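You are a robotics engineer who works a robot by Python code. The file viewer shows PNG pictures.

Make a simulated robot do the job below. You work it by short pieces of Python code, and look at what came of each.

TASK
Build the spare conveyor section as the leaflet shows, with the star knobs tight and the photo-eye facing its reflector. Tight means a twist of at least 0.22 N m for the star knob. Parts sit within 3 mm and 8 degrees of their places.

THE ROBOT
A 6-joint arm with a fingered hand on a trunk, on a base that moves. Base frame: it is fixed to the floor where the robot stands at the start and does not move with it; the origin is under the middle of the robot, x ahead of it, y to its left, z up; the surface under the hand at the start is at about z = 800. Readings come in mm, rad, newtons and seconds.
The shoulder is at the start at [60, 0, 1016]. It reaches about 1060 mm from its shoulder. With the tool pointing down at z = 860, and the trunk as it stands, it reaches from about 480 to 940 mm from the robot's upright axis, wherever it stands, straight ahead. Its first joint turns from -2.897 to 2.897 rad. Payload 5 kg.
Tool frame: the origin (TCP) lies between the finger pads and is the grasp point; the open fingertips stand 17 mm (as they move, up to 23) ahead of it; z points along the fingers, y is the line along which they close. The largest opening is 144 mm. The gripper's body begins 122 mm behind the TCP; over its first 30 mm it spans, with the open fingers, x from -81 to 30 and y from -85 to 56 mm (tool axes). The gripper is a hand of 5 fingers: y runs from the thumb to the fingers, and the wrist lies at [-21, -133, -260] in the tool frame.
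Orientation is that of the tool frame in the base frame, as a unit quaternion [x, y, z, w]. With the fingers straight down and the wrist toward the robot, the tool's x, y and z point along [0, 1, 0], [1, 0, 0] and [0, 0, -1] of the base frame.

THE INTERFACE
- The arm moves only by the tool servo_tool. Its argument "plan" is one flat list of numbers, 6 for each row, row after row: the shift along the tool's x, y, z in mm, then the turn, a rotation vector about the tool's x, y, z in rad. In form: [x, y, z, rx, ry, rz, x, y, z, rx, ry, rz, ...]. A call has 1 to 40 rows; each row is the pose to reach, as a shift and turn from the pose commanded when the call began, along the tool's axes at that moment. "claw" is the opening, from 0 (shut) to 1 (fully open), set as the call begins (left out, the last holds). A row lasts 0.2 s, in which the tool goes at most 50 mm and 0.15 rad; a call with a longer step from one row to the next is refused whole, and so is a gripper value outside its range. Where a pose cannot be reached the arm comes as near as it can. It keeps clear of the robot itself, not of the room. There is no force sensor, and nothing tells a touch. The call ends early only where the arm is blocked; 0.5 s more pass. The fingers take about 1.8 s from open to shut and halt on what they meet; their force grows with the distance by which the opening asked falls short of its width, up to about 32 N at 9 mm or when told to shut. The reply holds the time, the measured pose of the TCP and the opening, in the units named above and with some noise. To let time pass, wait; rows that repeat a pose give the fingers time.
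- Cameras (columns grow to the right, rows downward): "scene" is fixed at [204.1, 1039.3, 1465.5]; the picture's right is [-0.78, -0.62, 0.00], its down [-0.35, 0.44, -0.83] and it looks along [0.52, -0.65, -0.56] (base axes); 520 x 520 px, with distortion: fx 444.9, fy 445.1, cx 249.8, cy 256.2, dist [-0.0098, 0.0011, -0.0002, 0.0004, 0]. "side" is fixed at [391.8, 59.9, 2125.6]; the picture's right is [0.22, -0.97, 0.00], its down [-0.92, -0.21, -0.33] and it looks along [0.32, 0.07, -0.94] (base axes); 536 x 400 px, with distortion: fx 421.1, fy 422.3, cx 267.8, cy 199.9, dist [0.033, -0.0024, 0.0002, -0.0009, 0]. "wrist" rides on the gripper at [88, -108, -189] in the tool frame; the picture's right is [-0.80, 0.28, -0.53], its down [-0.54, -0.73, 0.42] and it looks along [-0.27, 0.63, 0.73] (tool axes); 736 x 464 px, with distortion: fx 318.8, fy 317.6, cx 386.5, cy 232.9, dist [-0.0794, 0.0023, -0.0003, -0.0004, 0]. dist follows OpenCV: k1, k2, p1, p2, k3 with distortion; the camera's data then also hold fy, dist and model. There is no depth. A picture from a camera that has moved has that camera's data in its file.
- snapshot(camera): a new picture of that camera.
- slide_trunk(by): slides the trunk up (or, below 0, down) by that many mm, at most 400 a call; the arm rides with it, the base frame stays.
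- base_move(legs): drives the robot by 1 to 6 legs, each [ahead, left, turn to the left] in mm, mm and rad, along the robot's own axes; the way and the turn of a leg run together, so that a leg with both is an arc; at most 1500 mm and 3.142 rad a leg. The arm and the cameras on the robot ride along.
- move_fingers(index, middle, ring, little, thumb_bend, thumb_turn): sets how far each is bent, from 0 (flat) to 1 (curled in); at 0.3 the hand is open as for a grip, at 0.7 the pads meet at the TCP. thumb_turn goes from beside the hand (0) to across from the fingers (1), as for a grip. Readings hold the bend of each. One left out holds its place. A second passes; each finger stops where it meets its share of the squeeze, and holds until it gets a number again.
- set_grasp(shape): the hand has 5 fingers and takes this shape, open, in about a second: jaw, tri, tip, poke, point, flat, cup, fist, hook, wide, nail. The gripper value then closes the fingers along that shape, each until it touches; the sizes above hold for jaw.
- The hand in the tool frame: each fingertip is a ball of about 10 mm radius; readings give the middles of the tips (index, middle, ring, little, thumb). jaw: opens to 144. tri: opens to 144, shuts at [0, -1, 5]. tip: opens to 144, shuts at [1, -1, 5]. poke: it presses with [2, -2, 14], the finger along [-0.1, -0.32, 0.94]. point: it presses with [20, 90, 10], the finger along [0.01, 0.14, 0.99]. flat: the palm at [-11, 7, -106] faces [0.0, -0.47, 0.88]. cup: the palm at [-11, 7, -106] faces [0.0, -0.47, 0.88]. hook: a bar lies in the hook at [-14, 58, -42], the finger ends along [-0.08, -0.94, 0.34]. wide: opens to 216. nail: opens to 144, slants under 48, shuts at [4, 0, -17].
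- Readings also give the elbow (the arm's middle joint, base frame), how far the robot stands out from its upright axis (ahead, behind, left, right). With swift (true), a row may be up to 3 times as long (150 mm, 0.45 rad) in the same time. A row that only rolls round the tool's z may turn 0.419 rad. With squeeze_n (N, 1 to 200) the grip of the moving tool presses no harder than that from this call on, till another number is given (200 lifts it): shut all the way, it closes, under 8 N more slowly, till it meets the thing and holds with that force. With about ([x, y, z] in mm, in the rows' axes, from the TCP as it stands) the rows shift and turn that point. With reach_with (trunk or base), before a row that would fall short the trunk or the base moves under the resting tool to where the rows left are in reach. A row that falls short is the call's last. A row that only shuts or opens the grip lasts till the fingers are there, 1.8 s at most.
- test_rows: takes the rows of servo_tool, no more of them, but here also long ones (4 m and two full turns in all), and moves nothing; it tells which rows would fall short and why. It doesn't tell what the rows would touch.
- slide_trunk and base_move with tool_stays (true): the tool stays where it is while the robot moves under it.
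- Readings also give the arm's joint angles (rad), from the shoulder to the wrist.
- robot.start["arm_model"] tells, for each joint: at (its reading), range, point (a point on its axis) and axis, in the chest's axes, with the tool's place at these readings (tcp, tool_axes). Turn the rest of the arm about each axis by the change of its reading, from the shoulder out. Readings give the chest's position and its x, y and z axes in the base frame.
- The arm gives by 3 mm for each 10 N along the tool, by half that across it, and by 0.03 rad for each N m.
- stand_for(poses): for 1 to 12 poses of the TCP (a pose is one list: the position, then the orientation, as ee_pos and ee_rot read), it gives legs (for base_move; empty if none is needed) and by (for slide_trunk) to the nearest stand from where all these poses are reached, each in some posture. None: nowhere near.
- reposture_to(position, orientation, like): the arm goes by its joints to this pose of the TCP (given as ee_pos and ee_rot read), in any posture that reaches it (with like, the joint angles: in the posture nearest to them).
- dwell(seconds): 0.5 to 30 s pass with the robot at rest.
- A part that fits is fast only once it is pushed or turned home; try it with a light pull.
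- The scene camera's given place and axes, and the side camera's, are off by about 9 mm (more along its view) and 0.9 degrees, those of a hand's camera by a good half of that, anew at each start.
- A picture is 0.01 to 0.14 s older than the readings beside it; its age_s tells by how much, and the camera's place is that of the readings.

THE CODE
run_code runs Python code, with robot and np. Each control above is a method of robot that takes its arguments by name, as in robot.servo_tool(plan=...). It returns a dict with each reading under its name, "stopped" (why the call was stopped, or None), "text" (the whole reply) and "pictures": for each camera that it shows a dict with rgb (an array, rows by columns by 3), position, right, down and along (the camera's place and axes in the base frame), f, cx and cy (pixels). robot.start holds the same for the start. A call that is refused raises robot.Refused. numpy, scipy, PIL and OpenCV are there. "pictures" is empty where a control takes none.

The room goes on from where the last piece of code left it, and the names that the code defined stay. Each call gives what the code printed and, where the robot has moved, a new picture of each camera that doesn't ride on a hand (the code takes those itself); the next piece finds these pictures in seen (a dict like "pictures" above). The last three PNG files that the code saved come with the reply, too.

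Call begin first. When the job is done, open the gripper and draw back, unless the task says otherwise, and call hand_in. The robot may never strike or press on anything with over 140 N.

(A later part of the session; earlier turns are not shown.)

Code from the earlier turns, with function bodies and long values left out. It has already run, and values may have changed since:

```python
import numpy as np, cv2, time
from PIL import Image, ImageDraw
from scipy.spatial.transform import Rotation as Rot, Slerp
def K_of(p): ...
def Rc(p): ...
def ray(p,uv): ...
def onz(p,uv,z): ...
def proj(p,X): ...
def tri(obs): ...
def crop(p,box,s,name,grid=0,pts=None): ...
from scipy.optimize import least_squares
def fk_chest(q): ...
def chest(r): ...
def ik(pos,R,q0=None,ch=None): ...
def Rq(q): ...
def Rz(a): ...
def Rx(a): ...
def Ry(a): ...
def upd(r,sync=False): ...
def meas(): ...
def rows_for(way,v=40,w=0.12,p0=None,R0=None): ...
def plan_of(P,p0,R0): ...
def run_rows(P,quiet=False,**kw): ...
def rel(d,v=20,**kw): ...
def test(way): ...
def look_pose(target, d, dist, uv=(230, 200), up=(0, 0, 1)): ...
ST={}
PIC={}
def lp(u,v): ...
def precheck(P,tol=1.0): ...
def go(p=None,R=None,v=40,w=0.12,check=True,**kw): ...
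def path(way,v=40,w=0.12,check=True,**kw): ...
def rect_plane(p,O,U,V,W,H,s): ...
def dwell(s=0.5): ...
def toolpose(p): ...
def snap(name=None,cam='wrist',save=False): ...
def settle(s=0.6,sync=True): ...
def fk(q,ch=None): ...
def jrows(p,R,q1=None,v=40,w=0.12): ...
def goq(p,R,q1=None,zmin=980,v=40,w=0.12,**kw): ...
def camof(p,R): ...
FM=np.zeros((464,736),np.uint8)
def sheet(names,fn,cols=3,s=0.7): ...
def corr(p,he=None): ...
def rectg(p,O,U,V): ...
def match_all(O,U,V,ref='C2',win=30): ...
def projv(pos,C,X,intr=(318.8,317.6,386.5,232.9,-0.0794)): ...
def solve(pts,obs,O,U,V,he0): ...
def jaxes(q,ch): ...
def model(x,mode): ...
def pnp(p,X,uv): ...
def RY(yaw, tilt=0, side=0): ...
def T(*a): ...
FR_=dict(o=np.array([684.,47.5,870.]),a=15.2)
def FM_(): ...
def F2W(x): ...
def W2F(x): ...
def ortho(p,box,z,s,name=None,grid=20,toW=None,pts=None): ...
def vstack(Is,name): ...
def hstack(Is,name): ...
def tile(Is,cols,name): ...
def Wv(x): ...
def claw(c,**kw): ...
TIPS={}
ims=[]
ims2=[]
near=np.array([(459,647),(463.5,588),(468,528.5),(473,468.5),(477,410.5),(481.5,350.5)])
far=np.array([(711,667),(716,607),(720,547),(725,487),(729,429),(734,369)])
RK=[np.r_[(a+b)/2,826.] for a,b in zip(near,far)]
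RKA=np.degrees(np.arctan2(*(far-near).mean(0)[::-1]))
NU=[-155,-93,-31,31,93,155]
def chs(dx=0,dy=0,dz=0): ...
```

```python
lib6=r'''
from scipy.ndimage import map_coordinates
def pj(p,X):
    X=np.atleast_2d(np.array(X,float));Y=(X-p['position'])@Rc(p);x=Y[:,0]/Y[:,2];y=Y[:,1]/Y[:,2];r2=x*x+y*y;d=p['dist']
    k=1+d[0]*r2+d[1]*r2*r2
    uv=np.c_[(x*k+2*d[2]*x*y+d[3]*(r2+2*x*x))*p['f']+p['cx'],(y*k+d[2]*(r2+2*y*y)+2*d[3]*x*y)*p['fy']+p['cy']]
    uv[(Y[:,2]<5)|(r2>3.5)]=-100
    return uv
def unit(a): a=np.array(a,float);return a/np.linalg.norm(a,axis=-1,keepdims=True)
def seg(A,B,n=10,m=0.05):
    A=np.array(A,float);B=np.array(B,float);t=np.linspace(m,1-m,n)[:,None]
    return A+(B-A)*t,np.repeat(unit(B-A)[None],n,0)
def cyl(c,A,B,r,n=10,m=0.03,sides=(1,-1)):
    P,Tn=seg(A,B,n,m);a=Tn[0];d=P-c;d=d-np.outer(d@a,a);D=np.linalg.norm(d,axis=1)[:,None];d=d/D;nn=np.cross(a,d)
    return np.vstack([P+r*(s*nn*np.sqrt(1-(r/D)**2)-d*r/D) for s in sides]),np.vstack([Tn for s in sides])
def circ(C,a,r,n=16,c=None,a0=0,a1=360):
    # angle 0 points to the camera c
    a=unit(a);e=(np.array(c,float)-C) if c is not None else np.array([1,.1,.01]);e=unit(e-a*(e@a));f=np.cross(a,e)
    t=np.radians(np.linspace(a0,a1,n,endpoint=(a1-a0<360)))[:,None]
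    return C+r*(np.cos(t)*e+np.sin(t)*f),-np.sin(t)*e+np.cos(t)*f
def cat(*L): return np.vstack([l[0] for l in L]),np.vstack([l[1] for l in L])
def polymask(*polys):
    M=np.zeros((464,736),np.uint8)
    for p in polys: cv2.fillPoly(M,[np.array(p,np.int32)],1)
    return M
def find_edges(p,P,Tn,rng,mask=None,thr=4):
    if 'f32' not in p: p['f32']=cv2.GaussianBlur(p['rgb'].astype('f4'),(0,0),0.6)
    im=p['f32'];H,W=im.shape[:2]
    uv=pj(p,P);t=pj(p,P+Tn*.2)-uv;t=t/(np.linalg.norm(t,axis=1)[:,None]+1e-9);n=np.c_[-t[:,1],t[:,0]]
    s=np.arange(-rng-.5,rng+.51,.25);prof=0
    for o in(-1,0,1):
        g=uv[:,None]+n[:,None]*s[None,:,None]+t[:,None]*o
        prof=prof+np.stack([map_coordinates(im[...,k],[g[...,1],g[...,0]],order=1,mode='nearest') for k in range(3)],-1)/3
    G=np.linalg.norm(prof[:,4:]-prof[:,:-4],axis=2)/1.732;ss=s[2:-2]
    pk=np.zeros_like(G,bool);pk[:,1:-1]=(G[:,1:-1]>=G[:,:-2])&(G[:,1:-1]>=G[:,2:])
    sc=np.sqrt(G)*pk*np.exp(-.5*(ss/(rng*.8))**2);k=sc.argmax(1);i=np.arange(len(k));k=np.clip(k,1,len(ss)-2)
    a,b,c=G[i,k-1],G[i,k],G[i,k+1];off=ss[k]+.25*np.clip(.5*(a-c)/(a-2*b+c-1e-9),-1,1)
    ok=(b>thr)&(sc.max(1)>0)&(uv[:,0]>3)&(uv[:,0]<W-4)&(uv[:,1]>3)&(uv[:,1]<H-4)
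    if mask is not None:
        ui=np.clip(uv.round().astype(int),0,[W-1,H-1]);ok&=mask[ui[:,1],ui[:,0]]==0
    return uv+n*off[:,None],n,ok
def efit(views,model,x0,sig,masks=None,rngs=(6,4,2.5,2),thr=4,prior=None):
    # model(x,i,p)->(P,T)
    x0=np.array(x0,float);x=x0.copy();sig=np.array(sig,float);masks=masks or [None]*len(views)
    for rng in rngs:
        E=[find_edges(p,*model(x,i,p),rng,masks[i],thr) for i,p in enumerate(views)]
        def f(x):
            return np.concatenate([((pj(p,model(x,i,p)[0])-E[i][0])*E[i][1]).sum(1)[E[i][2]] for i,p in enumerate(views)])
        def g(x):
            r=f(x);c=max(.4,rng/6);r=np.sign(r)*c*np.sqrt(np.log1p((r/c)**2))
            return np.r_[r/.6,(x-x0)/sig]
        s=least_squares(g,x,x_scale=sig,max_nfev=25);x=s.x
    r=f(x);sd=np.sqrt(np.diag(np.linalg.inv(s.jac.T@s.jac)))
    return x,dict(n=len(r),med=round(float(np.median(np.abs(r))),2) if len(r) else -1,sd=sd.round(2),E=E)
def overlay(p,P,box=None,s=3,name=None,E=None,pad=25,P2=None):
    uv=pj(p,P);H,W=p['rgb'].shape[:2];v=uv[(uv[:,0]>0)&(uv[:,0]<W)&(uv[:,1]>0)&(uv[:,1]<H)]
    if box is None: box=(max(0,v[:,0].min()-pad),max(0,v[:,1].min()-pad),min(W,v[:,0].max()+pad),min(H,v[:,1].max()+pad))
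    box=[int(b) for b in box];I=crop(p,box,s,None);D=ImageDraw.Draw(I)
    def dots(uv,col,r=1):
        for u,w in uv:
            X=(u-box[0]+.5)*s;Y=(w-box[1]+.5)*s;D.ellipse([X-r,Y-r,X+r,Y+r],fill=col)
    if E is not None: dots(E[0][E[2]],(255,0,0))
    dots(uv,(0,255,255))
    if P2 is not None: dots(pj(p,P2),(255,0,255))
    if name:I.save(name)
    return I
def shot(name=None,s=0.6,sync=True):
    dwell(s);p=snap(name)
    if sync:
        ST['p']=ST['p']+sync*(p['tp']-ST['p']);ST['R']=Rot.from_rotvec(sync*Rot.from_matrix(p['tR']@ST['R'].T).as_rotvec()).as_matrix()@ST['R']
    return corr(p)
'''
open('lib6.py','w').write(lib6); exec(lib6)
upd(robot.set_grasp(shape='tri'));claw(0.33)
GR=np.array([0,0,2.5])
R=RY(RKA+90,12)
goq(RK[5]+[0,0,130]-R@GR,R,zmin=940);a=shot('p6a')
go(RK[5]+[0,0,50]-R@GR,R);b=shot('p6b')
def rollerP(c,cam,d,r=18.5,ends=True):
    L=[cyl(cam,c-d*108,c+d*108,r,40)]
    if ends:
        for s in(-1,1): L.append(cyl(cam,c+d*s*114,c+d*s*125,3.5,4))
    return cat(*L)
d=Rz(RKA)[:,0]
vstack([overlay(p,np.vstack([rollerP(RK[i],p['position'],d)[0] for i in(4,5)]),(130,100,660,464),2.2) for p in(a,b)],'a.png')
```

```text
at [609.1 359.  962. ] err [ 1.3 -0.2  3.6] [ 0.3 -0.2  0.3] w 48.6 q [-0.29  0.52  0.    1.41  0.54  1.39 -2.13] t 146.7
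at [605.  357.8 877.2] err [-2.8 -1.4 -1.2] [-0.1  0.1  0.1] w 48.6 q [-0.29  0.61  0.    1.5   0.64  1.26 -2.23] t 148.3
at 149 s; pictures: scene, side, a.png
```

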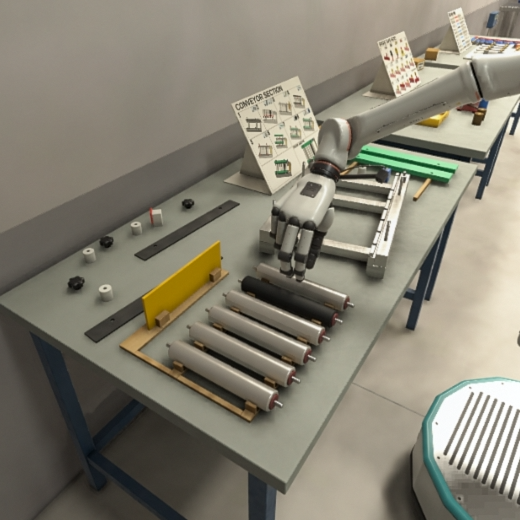

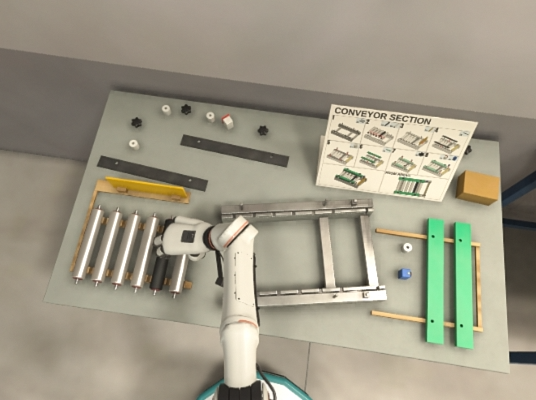

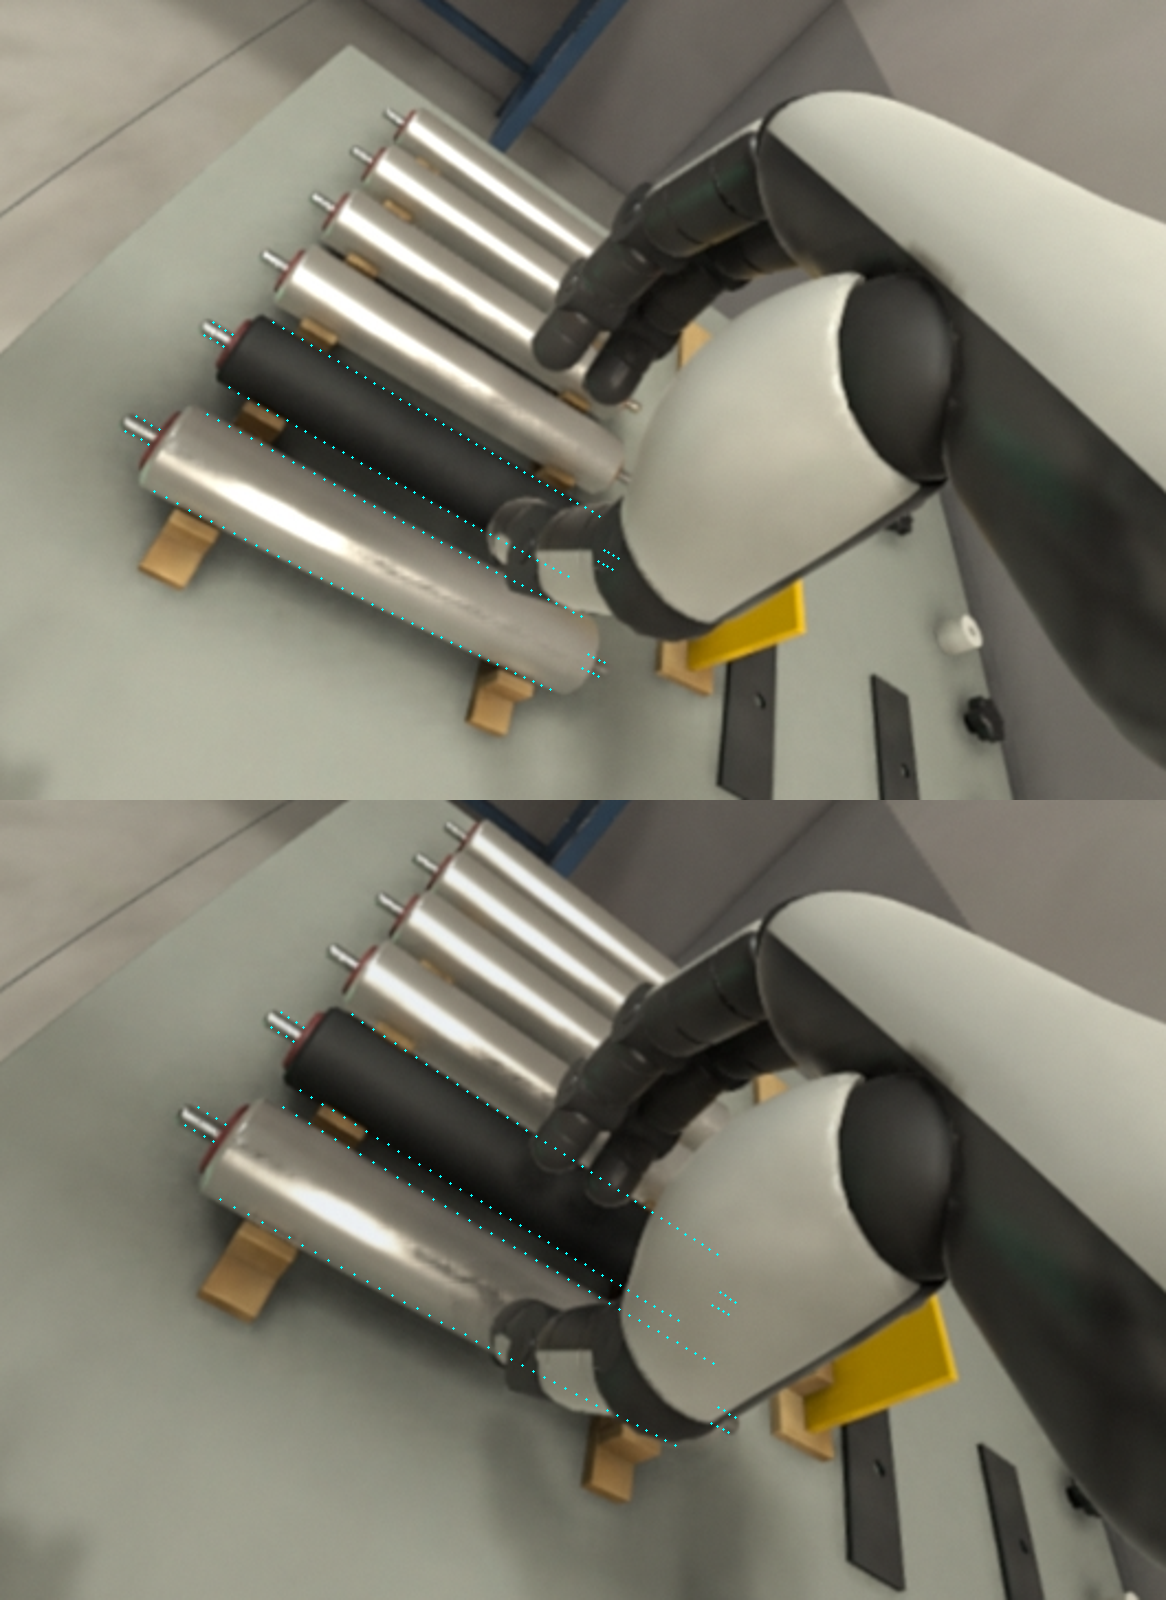

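```python
p0=ST['p'].copy();ref=shot(sync=False);Xf=onz(ref,np.array([243.,311.]),806);print(Xf)
def track(ref,p,X,h=14):
    u=pj(ref,X)[0].astype('f4');v=pj(p,X)[0].astype('f4')
    g1=cv2.cvtColor(ref['rgb'],7);g2=cv2.cvtColor(p['rgb'],7)
    w,st,_=cv2.calcOpticalFlowPyrLK(g1,g2,u[None,None],v[None,None].copy(),winSize=(41,41),maxLevel=1,flags=cv2.OPTFLOW_USE_INITIAL_FLOW)
    return w[0,0]-v
for d_ in [(1,0,0),(2,0,0),(3,0,0),(2,0,0),(0,0,0),(0,1,0),(0,2,0),(0,1,0),(0,0,0),(0,0,1),(0,0,3),(0,0,20),(0,0,0),(20,0,0),(0,0,0),(0,-20,0),(0,0,0)]:
    r=go(p0+d_,quiet=True);e0=np.array(r['ee_pos'])-ST['p'];p=shot(sync=False)
    print(d_,'at once',e0.round(1),'settled',(p['tp']-ST['p']).round(1),np.degrees(Rot.from_matrix(p['tR']@ST['R'].T).as_rotvec()).round(2),'px vs readings',track(ref,p,Xf).round(2))
```

```text
[528.467 327.679 806.   ]
(1, 0, 0) at once [-1.   1.1  1.3] settled [ 0.3 -0.4  0.9] [-0.03  0.04  0.01] px vs readings [-0.75  1.52]
(2, 0, 0) at once [-0.5  0.3  1.1] settled [ 0.3 -0.2 -0.2] [-0.06 -0.04  0.  ] px vs readings [-0.24  1.75]
(3, 0, 0) at once [-1.  -1.4  2.2] settled [-0.2  0.1  1.7] [ 0.04 -0.1   0.05] px vs readings [-0.37  0.17]
(2, 0, 0) at once [-2.4  1.5  2.2] settled [-0.3  1.4  1.3] [ 0.09 -0.11  0.03] px vs readings [ 0.49 -0.36]
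(0, 0, 0) at once [-0.5  1.   2.2] settled [0.5 0.4 2.6] [ 0.02 -0.03  0.01] px vs readings [0.99 0.65]
(0, 1, 0) at once [-0.2  0.1  2.2] settled [0.8 0.2 2. ] [ 0.02  0.01 -0.02] px vs readings [1.05 0.46]
(0, 2, 0) at once [-1.4 -0.   2.4] settled [0.2 0.3 1.7] [-0.02 -0.1   0.04] px vs readings [0.91 0.8 ]
(0, 1, 0) at once [-1.   1.6  1.5] settled [1.4 1.7 1. ] [ 0.04  0.01 -0.07] px vs readings [1.74 0.03]
(0, 0, 0) at once [-2.   0.4  1.6] settled [0.3 1.6 1.5] [ 0.08 -0.03  0.04] px vs readings [ 0.88 -0.89]
(0, 0, 1) at once [-1.   0.6  2.3] settled [1.  0.1 2.3] [-0.01  0.05 -0.01] px vs readings [0.68 0.01]
(0, 0, 3) at once [-1.8  1.1  2. ] settled [0.9 0.9 2.1] [-0.03 -0.02  0.06] px vs readings [ 0.89 -0.48]
(0, 0, 20) at once [-1.3 -0.2  2.5] settled [0.4 0.  1.8] [ 0.05  0.06 -0.04] px vs readings [ 1.26 -0.23]
(0, 0, 0) at once [-0.5  0.2  1.7] settled [-0.7  0.5  1.4] [ 0.06 -0.01  0.  ] px vs readings [-0.36 -0.93]
(20, 0, 0) at once [ 1.  -0.4  1.4] settled [ 0.6 -0.1  2. ] [ 0.04  0.   -0.09] px vs readings [-0.15 -1.34]
(0, 0, 0) at once [-0.5  1.3  2.9] settled [ 1.5 -0.3  2.9] [ 0.08 -0.04 -0.1 ] px vs readings [1.21 0.88]
(0, -20, 0) at once [ 0.6 -0.   2.3] settled [1.5 0.8 1.8] [ 0.05 -0.02 -0.01] px vs readings [ 1.47 -1.46]
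(0, 0, 0) at once [-1.3 -0.   2.5] settled [0.  0.9 1.4] [ 0.02  0.1  -0.11] px vs readings [ 0.86 -1.21]
at 169 s; pictures: scene, side
```

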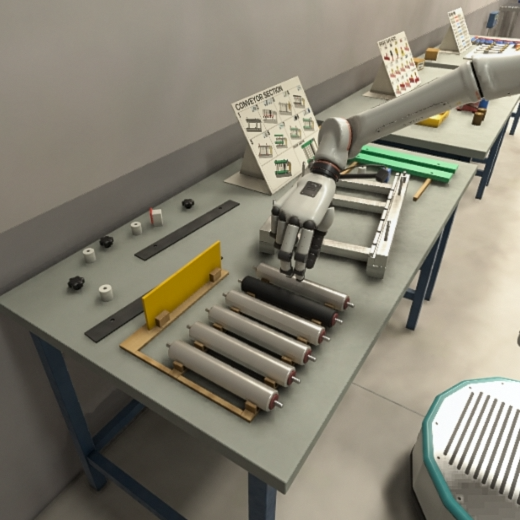

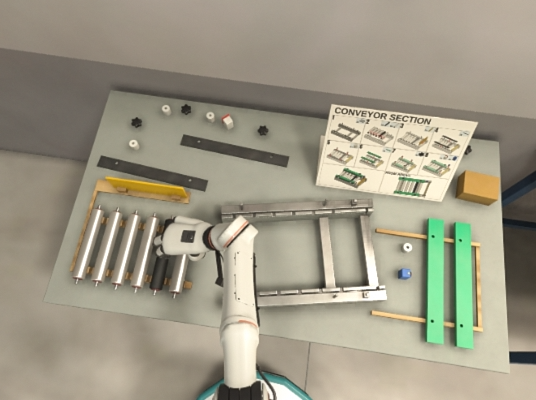

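```python
def cmdcam(p):
    q=dict(p);q['tp']=ST['p'].copy();q['tR']=ST['R'].copy();return corr(q)
ref=cmdcam(shot(sync=False));Xf=onz(ref,np.array([243.,311.]),806);Xg=onz(ref,np.array([410.,400.]),806)
for d_ in [(1,0,0),(2,0,0),(1,0,0),(0,0,0),(0,1,0),(0,0,0),(0,0,1),(0,0,20),(0,0,0),(20,0,0),(0,0,0),(-20,0,0),(0,0,0),(0,-20,0),(0,0,0)]:
    r=go(p0+d_,quiet=True);p1=cmdcam(snap());p=cmdcam(shot(sync=False));p2=cmdcam(shot(s=1,sync=False))
    print(d_,'px vs cmd',track(ref,p1,Xf).round(2),track(ref,p,Xf).round(2),track(ref,p2,Xf).round(2),track(ref,p2,Xg).round(2),np.array(ST['r']['ee_pos'])-ST['p'],snap()['tp']-ST['p'])
```

```text
(1, 0, 0) px vs cmd [ 0.69 -0.56] [ 0.6  -0.48] [ 0.66 -0.5 ] [0.31 0.03] [-1.637  0.383  1.981] [ 0.693 -0.42   0.472]
(2, 0, 0) px vs cmd [-0.19 -0.87] [-0.02 -0.8 ] [ 0.04 -0.84] [ 0.   -0.11] [-1.637 -0.617  0.181] [ 0.15  -1.005  1.118]
(1, 0, 0) px vs cmd [ 0.2  -1.46] [-0.04 -1.48] [ 0.04 -1.57] [-0.08 -0.62] [ 0.363 -0.617  1.681] [ 1.363 -0.78   1.847]
(0, 0, 0) px vs cmd [-0.37 -0.29] [-0.3  -0.43] [-0.29 -0.44] [-0.42 -0.34] [-0.437  0.383  2.381] [-0.514 -0.002  1.206]
(0, 1, 0) px vs cmd [-0.27 -0.33] [-0.26 -0.6 ] [-0.3  -0.57] [-0.26 -0.62] [-0.937  0.283  1.381] [ 0.422 -0.299  1.547]
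(0, 0, 0) px vs cmd [-1.04  0.44] [-0.99  0.4 ] [-1.03  0.42] [-0.44  0.4 ] [-0.937  1.283  1.381] [0.418 0.705 1.549]
(0, 0, 1) px vs cmd [-0.52  0.  ] [-0.75 -0.06] [-1.04  0.01] [-0.67 -0.13] [-1.137  0.583  2.181] [1.001 1.104 1.652]
(0, 0, 20) px vs cmd [-0.94  0.07] [-0.53  0.14] [-0.53  0.1 ] [ 0.72 -6.64] [-1.337 -0.017  3.281] [-0.396  0.521  0.334]
(0, 0, 0) px vs cmd [-0.93  0.46] [-1.26  0.22] [-1.29  0.21] [-0.88  0.22] [0.063 0.483 1.781] [2.251 0.477 2.783]
(20, 0, 0) px vs cmd [-1.77 -1.04] [-2.   -0.46] [-1.97 -0.51] [23.81 12.03] [0.063 1.483 1.781] [0.738 0.855 1.772]
(0, 0, 0) px vs cmd [-1.94  0.75] [-1.81  1.36] [-1.81  1.33] [-0.77  1.1 ] [-1.037  1.483  2.381] [1.363 2.028 2.009]
(-20, 0, 0) px vs cmd [-2.65  0.63] [-1.15  1.31] [-1.14  1.35] [-0.15 -2.44] [0.163 0.783 2.981] [0.342 1.563 2.067]
(0, 0, 0) px vs cmd [-1.93 -0.18] [-2.1  -0.15] [-2.07 -0.28] [-1.63 -0.29] [-0.437 -0.417  3.181] [2.715 0.105 2.355]
(0, -20, 0) px vs cmd [-1.22 -1.74] [-1.22 -1.7 ] [-1.2  -1.65] [-4.61 19.01] [0.063 1.483 1.581] [1.398 0.867 0.761]
(0, 0, 0) px vs cmd [-0.27  0.07] [-0.63 -0.23] [-0.48 -0.33] [-0.7  -0.36] [-0.237 -0.517  2.481] [1.182 0.361 2.034]
at 202 s; pictures: scene, side
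```

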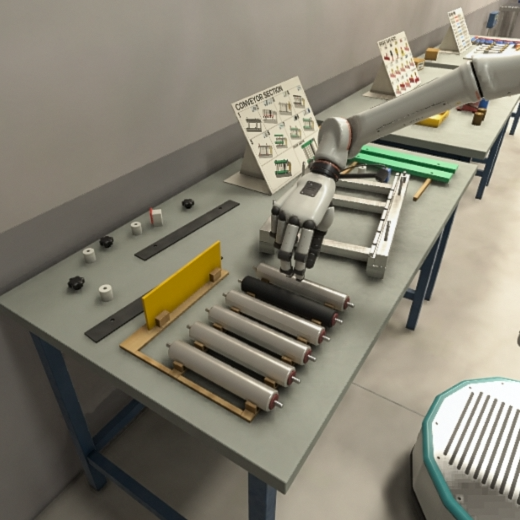

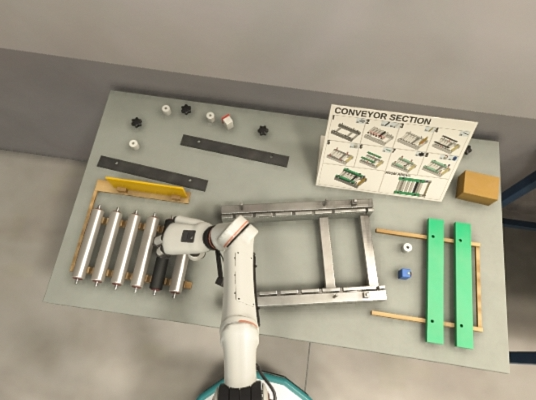

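```python
HM3=polymask([(362,262),(380,205),(410,170),(475,135),(560,140),(736,220),(736,464),(640,464),(560,335),(450,398),(400,392),(360,375),(346,340),(362,318),(405,320),(412,290),(385,288)])
def rmodel(c,d,cam,r=19,hl=110,tip=126,ra=3.5,both=True):
    L=[cyl(cam,c-d*106,c+d*106,r,40)]
    for s in((-1,1) if both else (-1,)):
        L.append(cyl(cam,c+d*s*117,c+d*s*124,ra,4))
        front=(cam-(c+d*s*tip))@(d*s)>0
        L.append(circ(c+d*s*tip,d,ra*.9,3,cam,*((150,210) if front else (-30,30))))
    return cat(*L)
def dirv(yaw,pit=0): return Rz(yaw)@Ry(-pit)[:,0]
b=shot('p6b')
def off(p,x):
    q=dict(p);q['position']=p['position']+x[:3];C=Rot.from_rotvec(np.radians(x[3:6])).as_matrix()@Rc(p);q.update(right=C[:,0],down=C[:,1],along=C[:,2]);return q
vs=[corr(PIC[n]) for n in['p6a','p6b','F3','R0','R4']]
x,info=efit(vs,lambda x,i,p:rmodel(x[:3],dirv(x[3]),p['position'],x[4],110,x[5],x[6]),np.r_[RK[5],RKA,18.5,126,3.5],[3,3,3,1,1,2,1],[HM3,HM3,FM,FM,FM],rngs=(3,2.5,2))
print(x,info['n'],info['med'],info['sd'])
P=rmodel(x[:3],dirv(x[3]),b['position'],x[4],110,x[5],x[6])[0]
overlay(b,P,(190,190,370,330),8,'a.png',info['E'][1],P2=circ(x[:3]-110*dirv(x[3]),dirv(x[3]),x[4],30)[0])
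```

```text
[608.296 360.302 825.041   4.42   19.075 127.006   3.577] 330 0.23 [0.22 0.07 0.15 0.04 0.04 0.22 0.12]
at 202 s; pictures: scene, side, a.png
```

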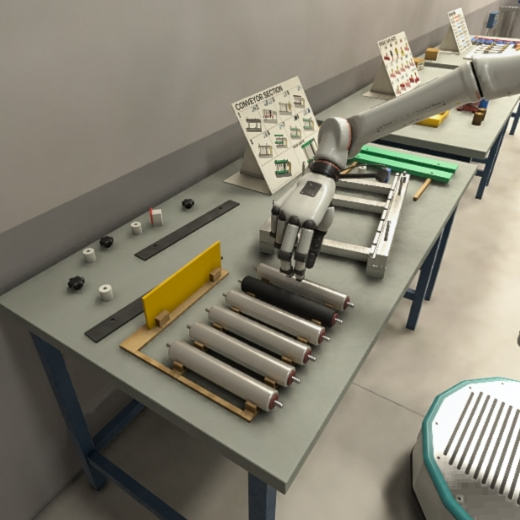

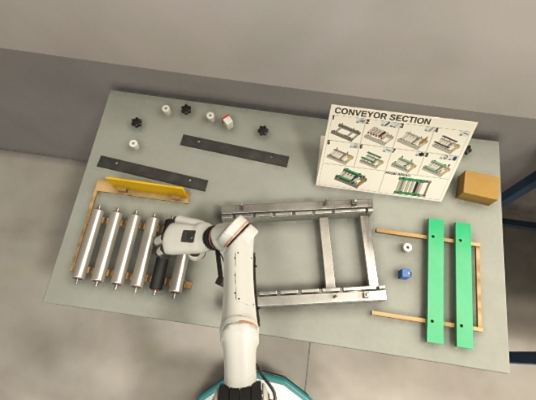

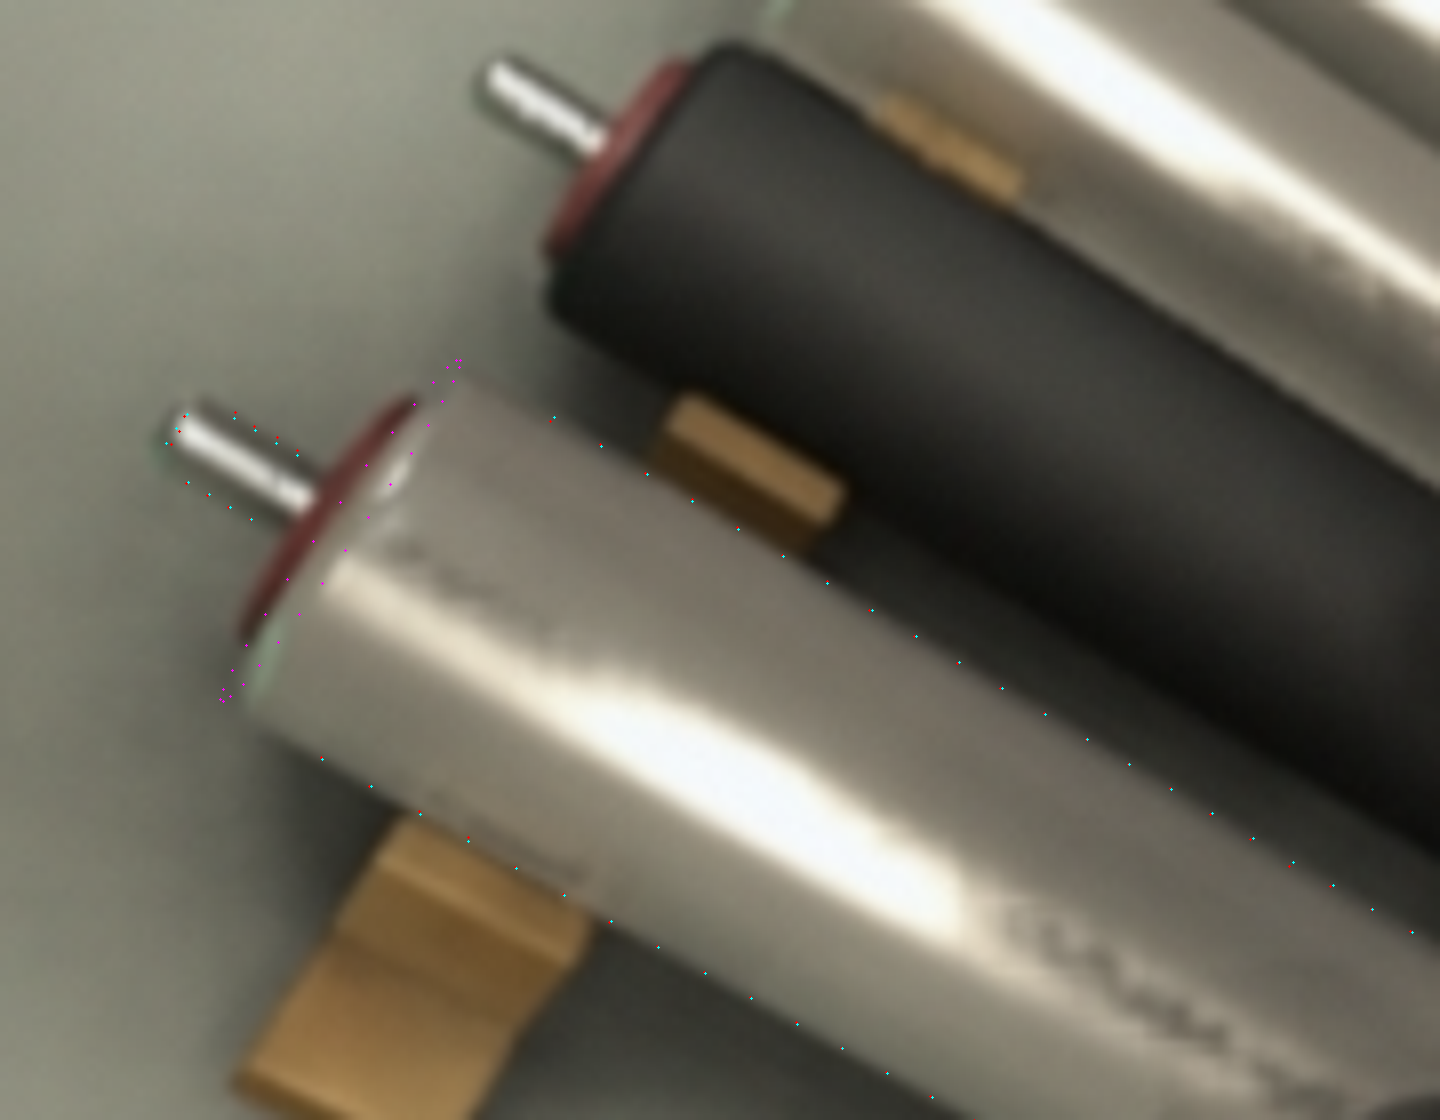

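```python
FD=dict(vo=155.,vi=128.,c0=115.,c1=124.,u0=-195.,u1=283.,pitch=62.,w=10.,su=130.,sv=141.,rs=3.7,h=50.,zc=0.,us=261.,ws=8.)
def frame_pts(D,cam,parts='rcns'):
    L=[]
    for s in(1,-1):
        if 'r' in parts:
            L+=[seg([D['u0'],s*D['vo'],0],[D['u1'],s*D['vo'],0],30,.02),seg([D['u0'],s*D['vi'],0],[D['u1'],s*D['vi'],0],30,.02)]
            L+=[seg([D[k],s*D['vi'],0],[D[k],s*D['vo'],0],4,.2) for k in('u0','u1')]
        nu=(np.arange(6)-2.5)*D['pitch']
        if 'c' in parts:
            for u in np.r_[nu[:5]+31,185,215]:
                L+=[seg([u-15,s*D[k],D['zc']],[u+15,s*D[k],D['zc']],3) for k in('c0','c1')]
        if 'n' in parts:
            for u,w in [(u,D['w']) for u in nu]+[(D['us'],D['ws'])]:
                L+=[seg([u+t*w/2,s*D['c0'],D['zc']],[u+t*w/2,s*D['c1'],D['zc']],2,.35) for t in(1,-1)]
        if 's' in parts:
            for t in(1,-1): L.append(cyl(cam,[t*D['su'],s*D['sv'],8],[t*D['su'],s*D['sv'],D['h']-8],D['rs'],6))
    return cat(*L)
keys=list(FD);fn=['F0','F1','F2','F3','F4','F5','C11','C13','C3','C7']
vs=[corr(PIC[n]) for n in fn]
def fmodel(x,i,p):
    D=dict(zip(keys,x[4:4+len(keys)]));M=Rz(x[3]-90);o=x[:3]
    P,Tn=frame_pts(D,(p['position']-o)@M);P=o+P@M.T;Tn=Tn@M.T
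    e=x[4+len(keys)+6*i:][:6];c=p['position']
    return c+e[:3]+(P-c)@Rot.from_rotvec(np.radians(e[3:])).as_matrix().T,Tn
import time;t0=time.time()
x,info=efit(vs,fmodel,np.r_[FR_['o'],FR_['a'],list(FD.values()),np.zeros(6*len(fn))],np.r_[2,2,2,.5,np.ones(len(keys))*1.5,np.tile([.7,.7,.7,.12,.12,.12],len(fn))],[cv2.dilate(FM,np.ones((9,9),np.uint8))]*len(fn),rngs=(3,2))
print(time.time()-t0,x[:4],{k:round(v,2) for k,v in zip(keys,x[4:])},info['n'],info['med']);print(x[4+len(keys):].reshape(-1,6));XF=x
overlay(vs[4],fmodel(x,4,vs[4])[0],(0,250,260,380),6,'a.png')
overlay(vs[1],fmodel(x,1,vs[1])[0],(50,100,310,250),6,'b.png')
```

```text
67.1910240650177 [685.419  49.097 869.498  15.856] {'vo': np.float64(156.14), 'vi': np.float64(129.01), 'c0': np.float64(114.89), 'c1': np.float64(124.32), 'u0': np.float64(-194.4), 'u1': np.float64(283.64), 'pitch': np.float64(61.84), 'w': np.float64(9.44), 'su': np.float64(129.58), 'sv': np.float64(141.67), 'rs': np.float64(3.86), 'h': np.float64(49.99), 'zc': np.float64(-0.11), 'us': np.float64(261.68), 'ws': np.float64(7.91)} 1717 0.19
[[-0.047 -0.405 -0.16  -0.027 -0.016 -0.076]
 [-0.178  0.094  0.503  0.05  -0.038 -0.003]
 [-0.509  0.246  0.354  0.024  0.042 -0.068]
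 [-0.522 -0.603 -0.193 -0.022  0.007  0.037]
 [ 0.131  0.593 -0.689  0.048  0.081  0.029]
 [-0.059 -0.034 -0.455 -0.017 -0.05  -0.116]
 [ 0.266  0.208  0.102  0.024 -0.123  0.116]
 [ 1.085 -0.32  -0.517  0.156  0.048  0.137]
 [ 0.182  0.469  0.047  0.131 -0.037 -0.123]
 [-0.375 -0.258  0.947  0.013 -0.063 -0.113]]
at 202 s; pictures: a.png, b.png
```

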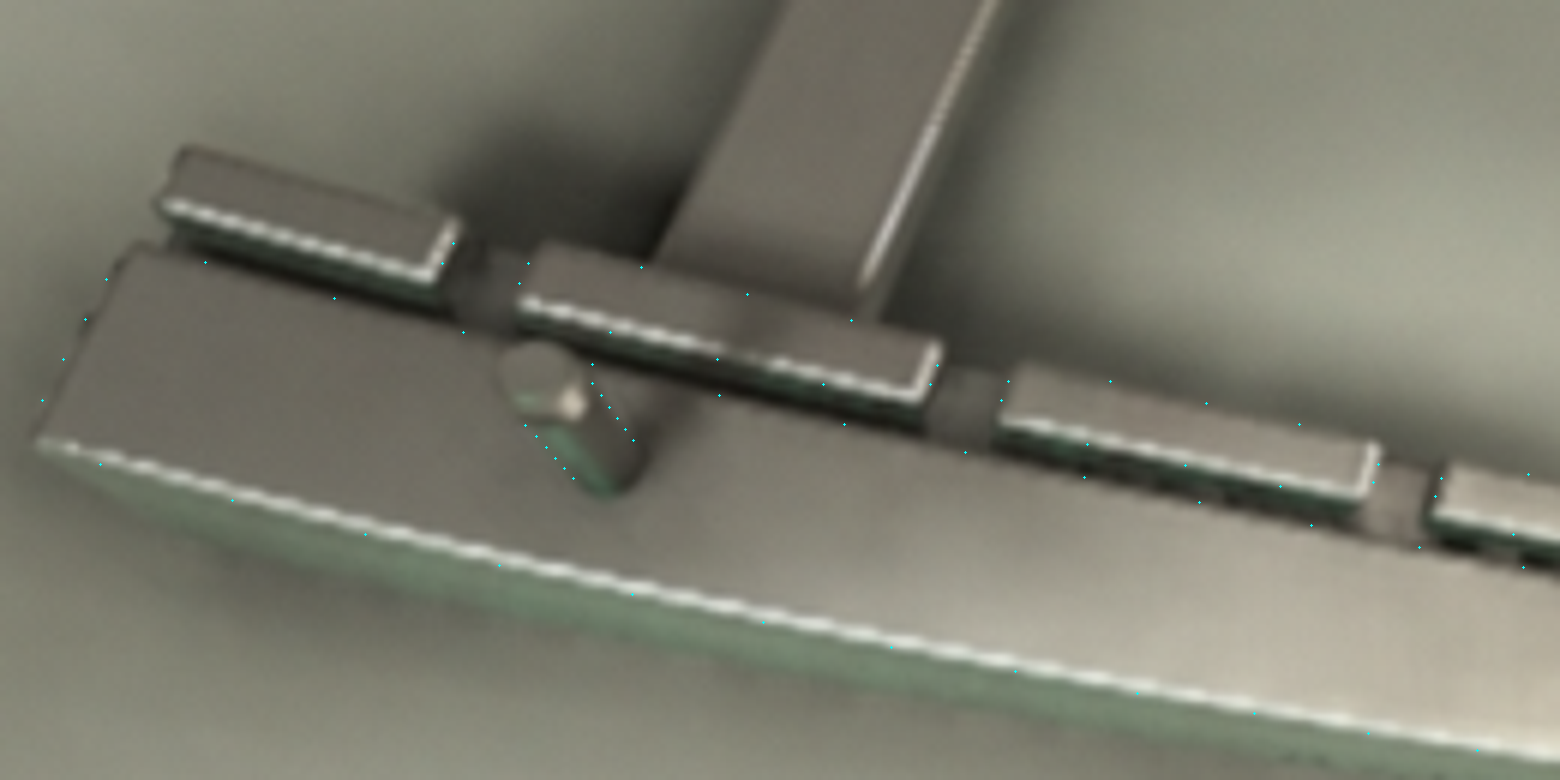

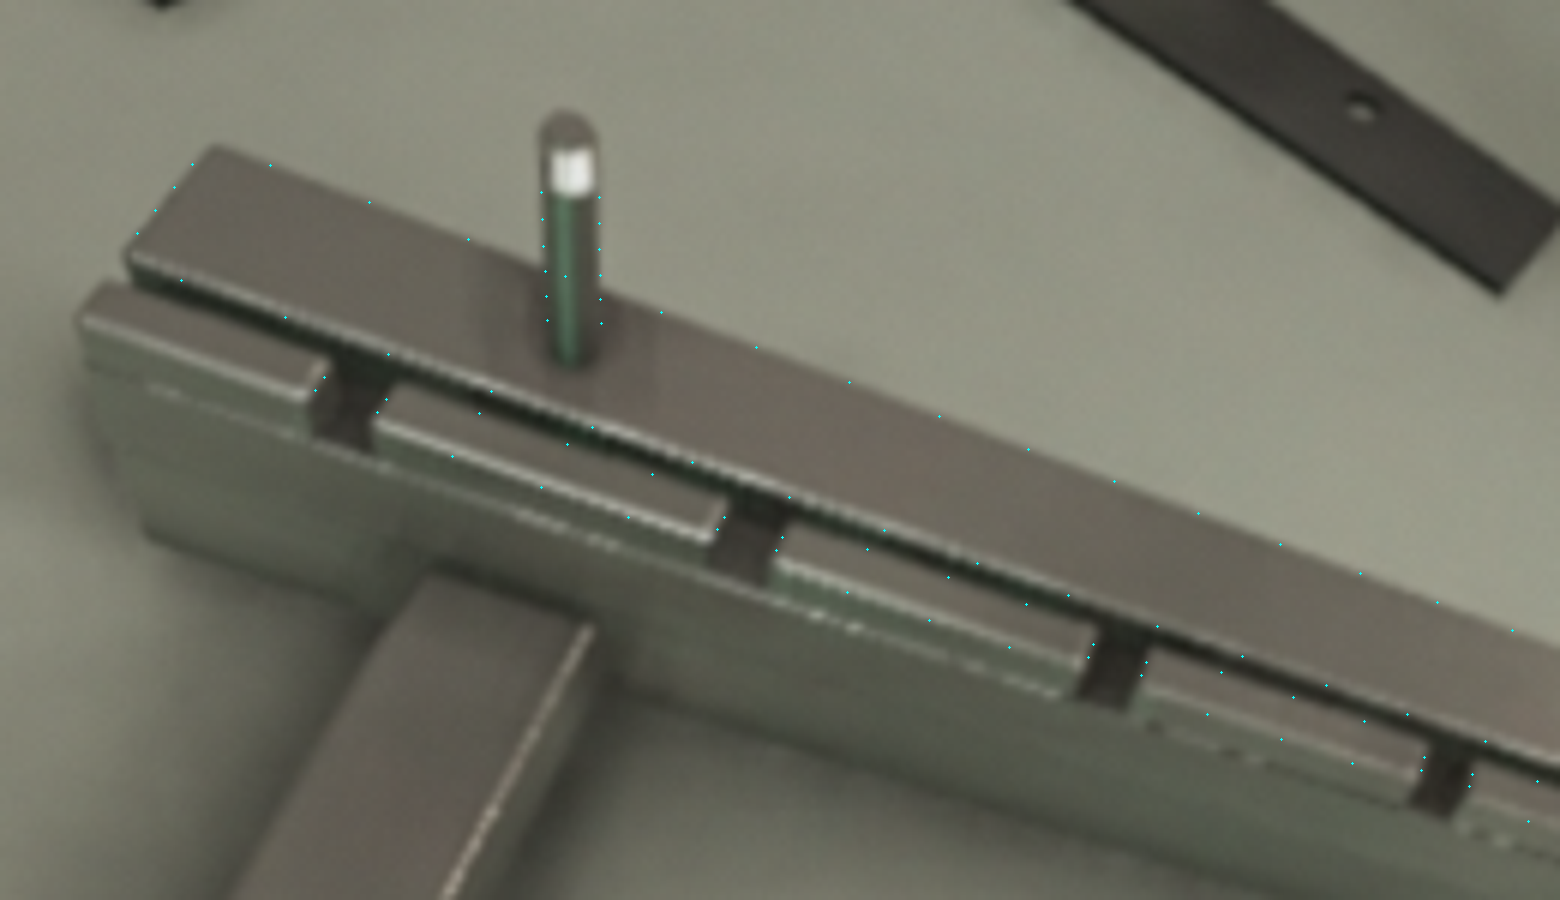

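```python
FD=dict(zip(keys,map(float,XF[4:])));FR_['o']=XF[:3].copy();FR_['a']=float(XF[3]);NU=(np.arange(6)-2.5)*FD['pitch'];RKA=4.4
for c in RK:c[2]=825
def fit_roller(p,c0,yaw,sig=(2,2,.7,.4,.2),pit=0,mask=None,rngs=(4,3,2)):
    x,info=efit([p],lambda x,i,p:rmodel(x[:3],dirv(x[3],x[4]),p['position'],19.05,110,127,3.6),np.r_[c0,yaw,pit],sig,[HM3 if mask is None else mask],rngs=rngs)
    return x,info
b=shot();x,info=fit_roller(b,RK[5],RKA);print(x,info['n'],info['med'],info['sd'])
R=RY(RKA+90,12);side=Rz(RKA)[:,1]
g=x[:3]-R@GR-side*1.5
go(g+[0,0,30],R,v=20);go(g,R,v=8);b=shot('p6c',sync=False)
x2,info=fit_roller(b,RK[5],RKA);print(x2,info['n'],info['med'],'in tool',(x2[:3]-b['tp'])@b['tR'],ST['r']['fingertips'])
overlay(b,rmodel(x2[:3],dirv(x2[3],x2[4]),b['position'],19,110,127)[0],(150,130,600,430),3,'a.png')
```

```text
[608.465 360.302 825.009   4.337  -0.015] 58 0.12 [0.34 0.39 0.53 0.17 0.19]
at [606.8 357.3 858. ] err [-1.8 -1.   0.5] [-0.2  0.2  0.1] w 48.7 q [-0.29  0.63  0.    1.51  0.66  1.25 -2.26] t 203.9
at [607.8 357.1 833.4] err [-0.8 -1.2  5.9] [ 0.8 -0.2  0.1] w 48.4 q [-0.29  0.67  0.    1.52  0.71  1.22 -2.31] t 205.1
[607.045 359.403 824.912   4.406   0.012] 44 0.13 in tool [1.239 1.25  7.498] [[12.8, 33.7, 3.9], [-12.1, 31.7, 5.3], [-35.6, -10.3, -77.9], [-52.0, -12.5, -87.6], [-0.6, -34.4, 4.3]]
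at 206 s; pictures: scene, side, a.png
```

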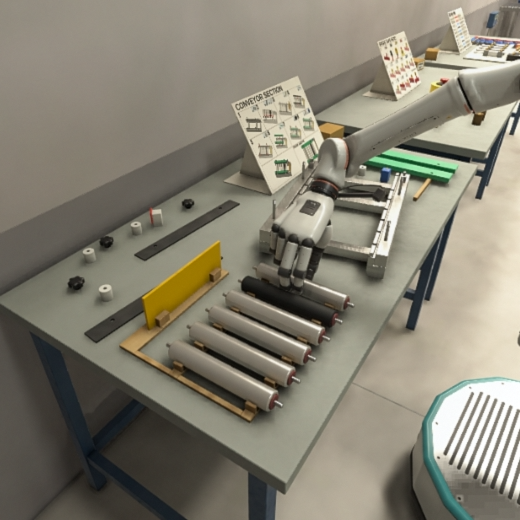

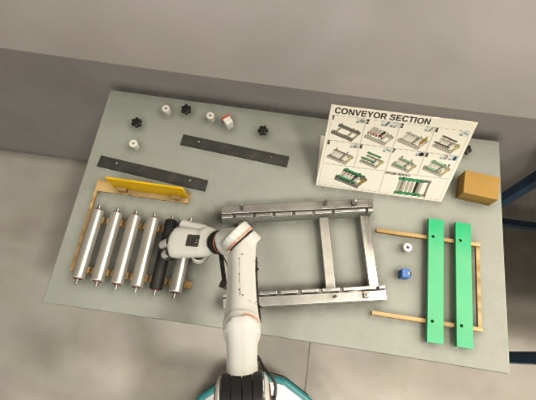

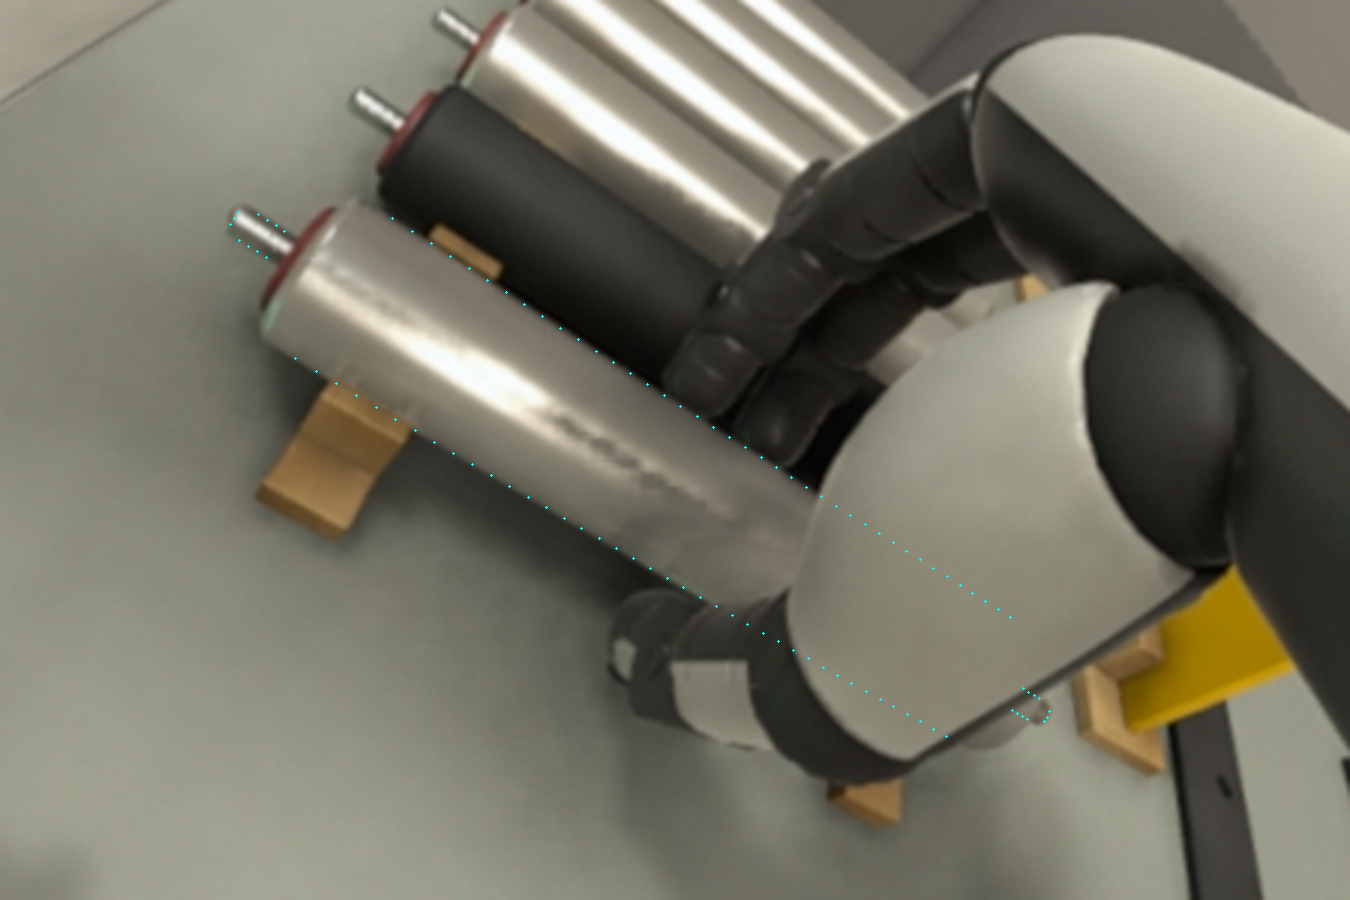

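```python
rel([0,0,18],v=8);b=shot()
x,info=fit_roller(b,RK[5],RKA);print(x,info['n'],info['med'])
xb,info=fit_roller(b,RK[4],RKA);print('black',xb,info['n'],info['med'])
R=RY(RKA+90,18);GR=np.array([0,3.0,4.0])
g=x[:3]-R@GR
go(g+[0,0,16],R,v=8);b=shot()
x,info=fit_roller(b,RK[5],RKA);g=x[:3]-R@GR
for h in(8,4,0):
    go(g+[0,0,h],R,v=4);b=shot(sync=False)
    x2,info=fit_roller(b,RK[5],RKA);print(h,'in tool',(x2[:3]-b['tp'])@b['tR'])
print(ST['r']['fingertips'])
s=snap(cam='scene');u,v=proj(s,ST['p']);hstack([crop(s,(u-50,v-60,u+50,v+40),7,None),crop(b,(300,180,475,355),4,None)],'a.png')
```

```text
at [606.4 358.2 845.5] err [-2.2 -0.1  0. ] [ 0.1 -0.   0.1] w 48.7 q [-0.29  0.65  0.    1.52  0.68  1.23 -2.28] t 206.7
[608.15  359.219 825.003   4.303  -0.041] 54 0.09
black [603.518 419.201 824.914   4.457   0.016] 26 0.09
at [607.2 355.3 845.5] err [-1.3  0.2  1.6] [0.2 0.1 0. ] w 48.7 q [-0.25  0.67  0.    1.55  0.78  1.3  -2.42] t 207.9
at [604.7 355.8 836.6] err [-3.   0.2  0.1] [0.2 0.2 0. ] w 48.7 q [-0.25  0.68  0.    1.55  0.79  1.28 -2.43] t 209.3
8 in tool [-1.601 -0.013 11.137]
at [606.1 356.1 832.9] err [-1.6  0.5  0.4] [0.2 0.2 0. ] w 48.7 q [-0.25  0.69  0.    1.55  0.79  1.28 -2.43] t 210.4
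4 in tool [-0.312  0.702  6.317]
at [606.4 354.2 829.1] err [-1.3 -1.4  0.6] [0.2 0.2 0. ] w 48.7 q [-0.25  0.69  0.    1.55  0.8   1.28 -2.44] t 211.6
0 in tool [-0.628  2.73   4.265]
[[12.8, 33.7, 3.9], [-12.1, 33.6, 4.2], [-35.6, -10.3, -77.9], [-52.0, -12.5, -87.6], [-0.6, -34.4, 4.3]]
at 212 s; pictures: scene, side, a.png
```

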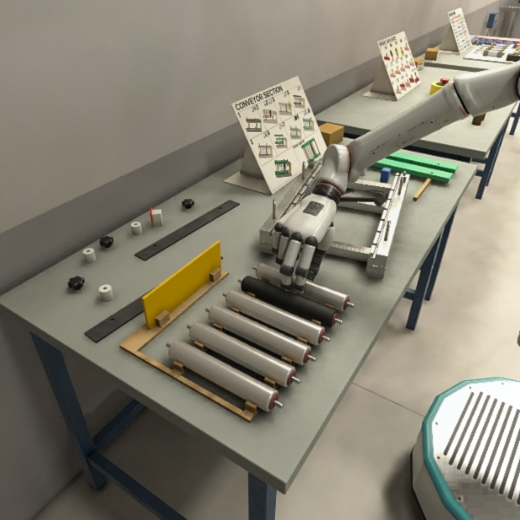

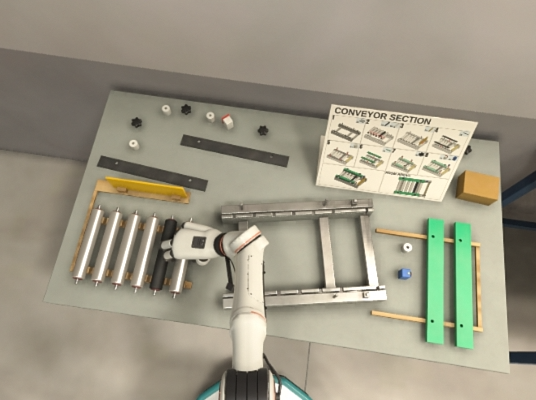

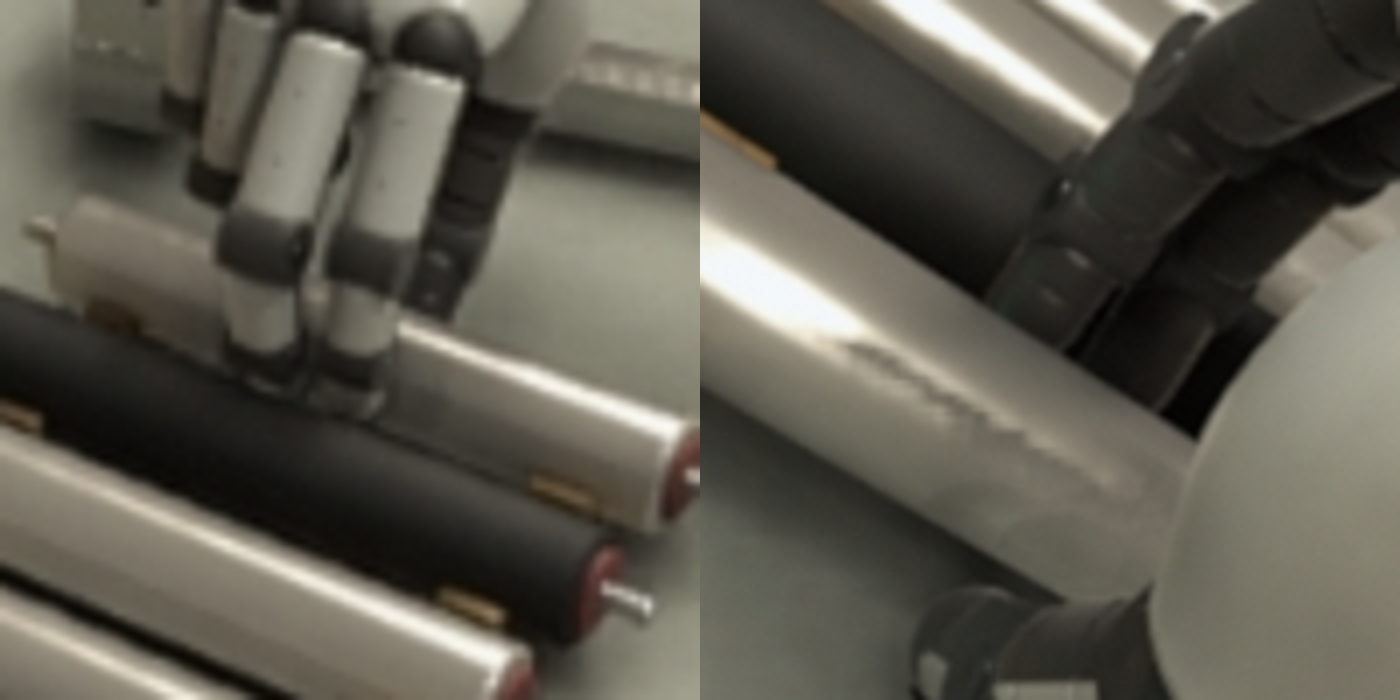

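```python
def inhand_roller(b,c0=(0,1,4),d0=(-1,0,0),rngs=(6,4,3,2)):
    # fit in tool coordinates; returns centre and direction (toward the far end)
    def m(x,i,p):
        d=unit([-1,x[3]/100,x[4]/100]);return rmodel(b['tp']+b['tR']@x[:3],b['tR']@d,p['position'],19.05,110,127,3.6)
    x,info=efit([b],m,np.r_[c0,d0[1]*100,d0[2]*100],[2,2,2,2,2],[HM3],rngs=rngs)
    info['P']=m(x,0,b)[0]
    return x[:3],unit([-1,x[3]/100,x[4]/100]),info
r=claw(0.0);r=dwell();print(r['width'],r['fingertips'],np.array(r['ee_pos'])-ST['p'])
b=shot(sync=False);c,d,info=inhand_roller(b);print(c,d,info['n'],info['med'],info['sd'])
rel([0,0,30],v=8);rel([0,0,70],v=25);b=shot('h6')
c,d,info=inhand_roller(b,c,d);print(c,d,info['n'],info['med'],info['sd'],ST['r']['fingertips'])
overlay(b,info['P'],(150,130,600,430),3,'a.png')
```

```text
33.9 [[11.8, 29.1, 5.1], [-12.2, 28.0, 4.1], [-35.8, -7.3, -93.0], [-52.2, -8.2, -100.0], [0.1, -24.9, 2.9]] [-1.335 -1.033  1.092]
[-0.882  1.465  2.774] [-1.     0.002  0.003] 45 0.13 [0.38 0.32 0.58 0.42 0.62]
at [604.7 356.5 861.2] err [-3.   0.9  2.7] [0.1 0.1 0.1] w 33.9 q [-0.25  0.64  0.    1.54  0.76  1.31 -2.39] t 216.8
at [604.9 356.  930. ] err [-2.8  0.4  1.5] [0.1 0.1 0.1] w 33.9 q [-0.25  0.55  0.    1.5   0.68  1.38 -2.29] t 217.9
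[-1.312  0.504  1.35 ] [-1.     0.009  0.02 ] 39 0.11 [0.4  0.39 0.93 0.59 0.81] [[11.8, 29.1, 5.1], [-12.2, 28.0, 4.1], [-35.8, -7.3, -93.0], [-52.2, -8.2, -100.0], [0.1, -24.9, 2.9]]
at 218 s; pictures: scene, side, a.png
```

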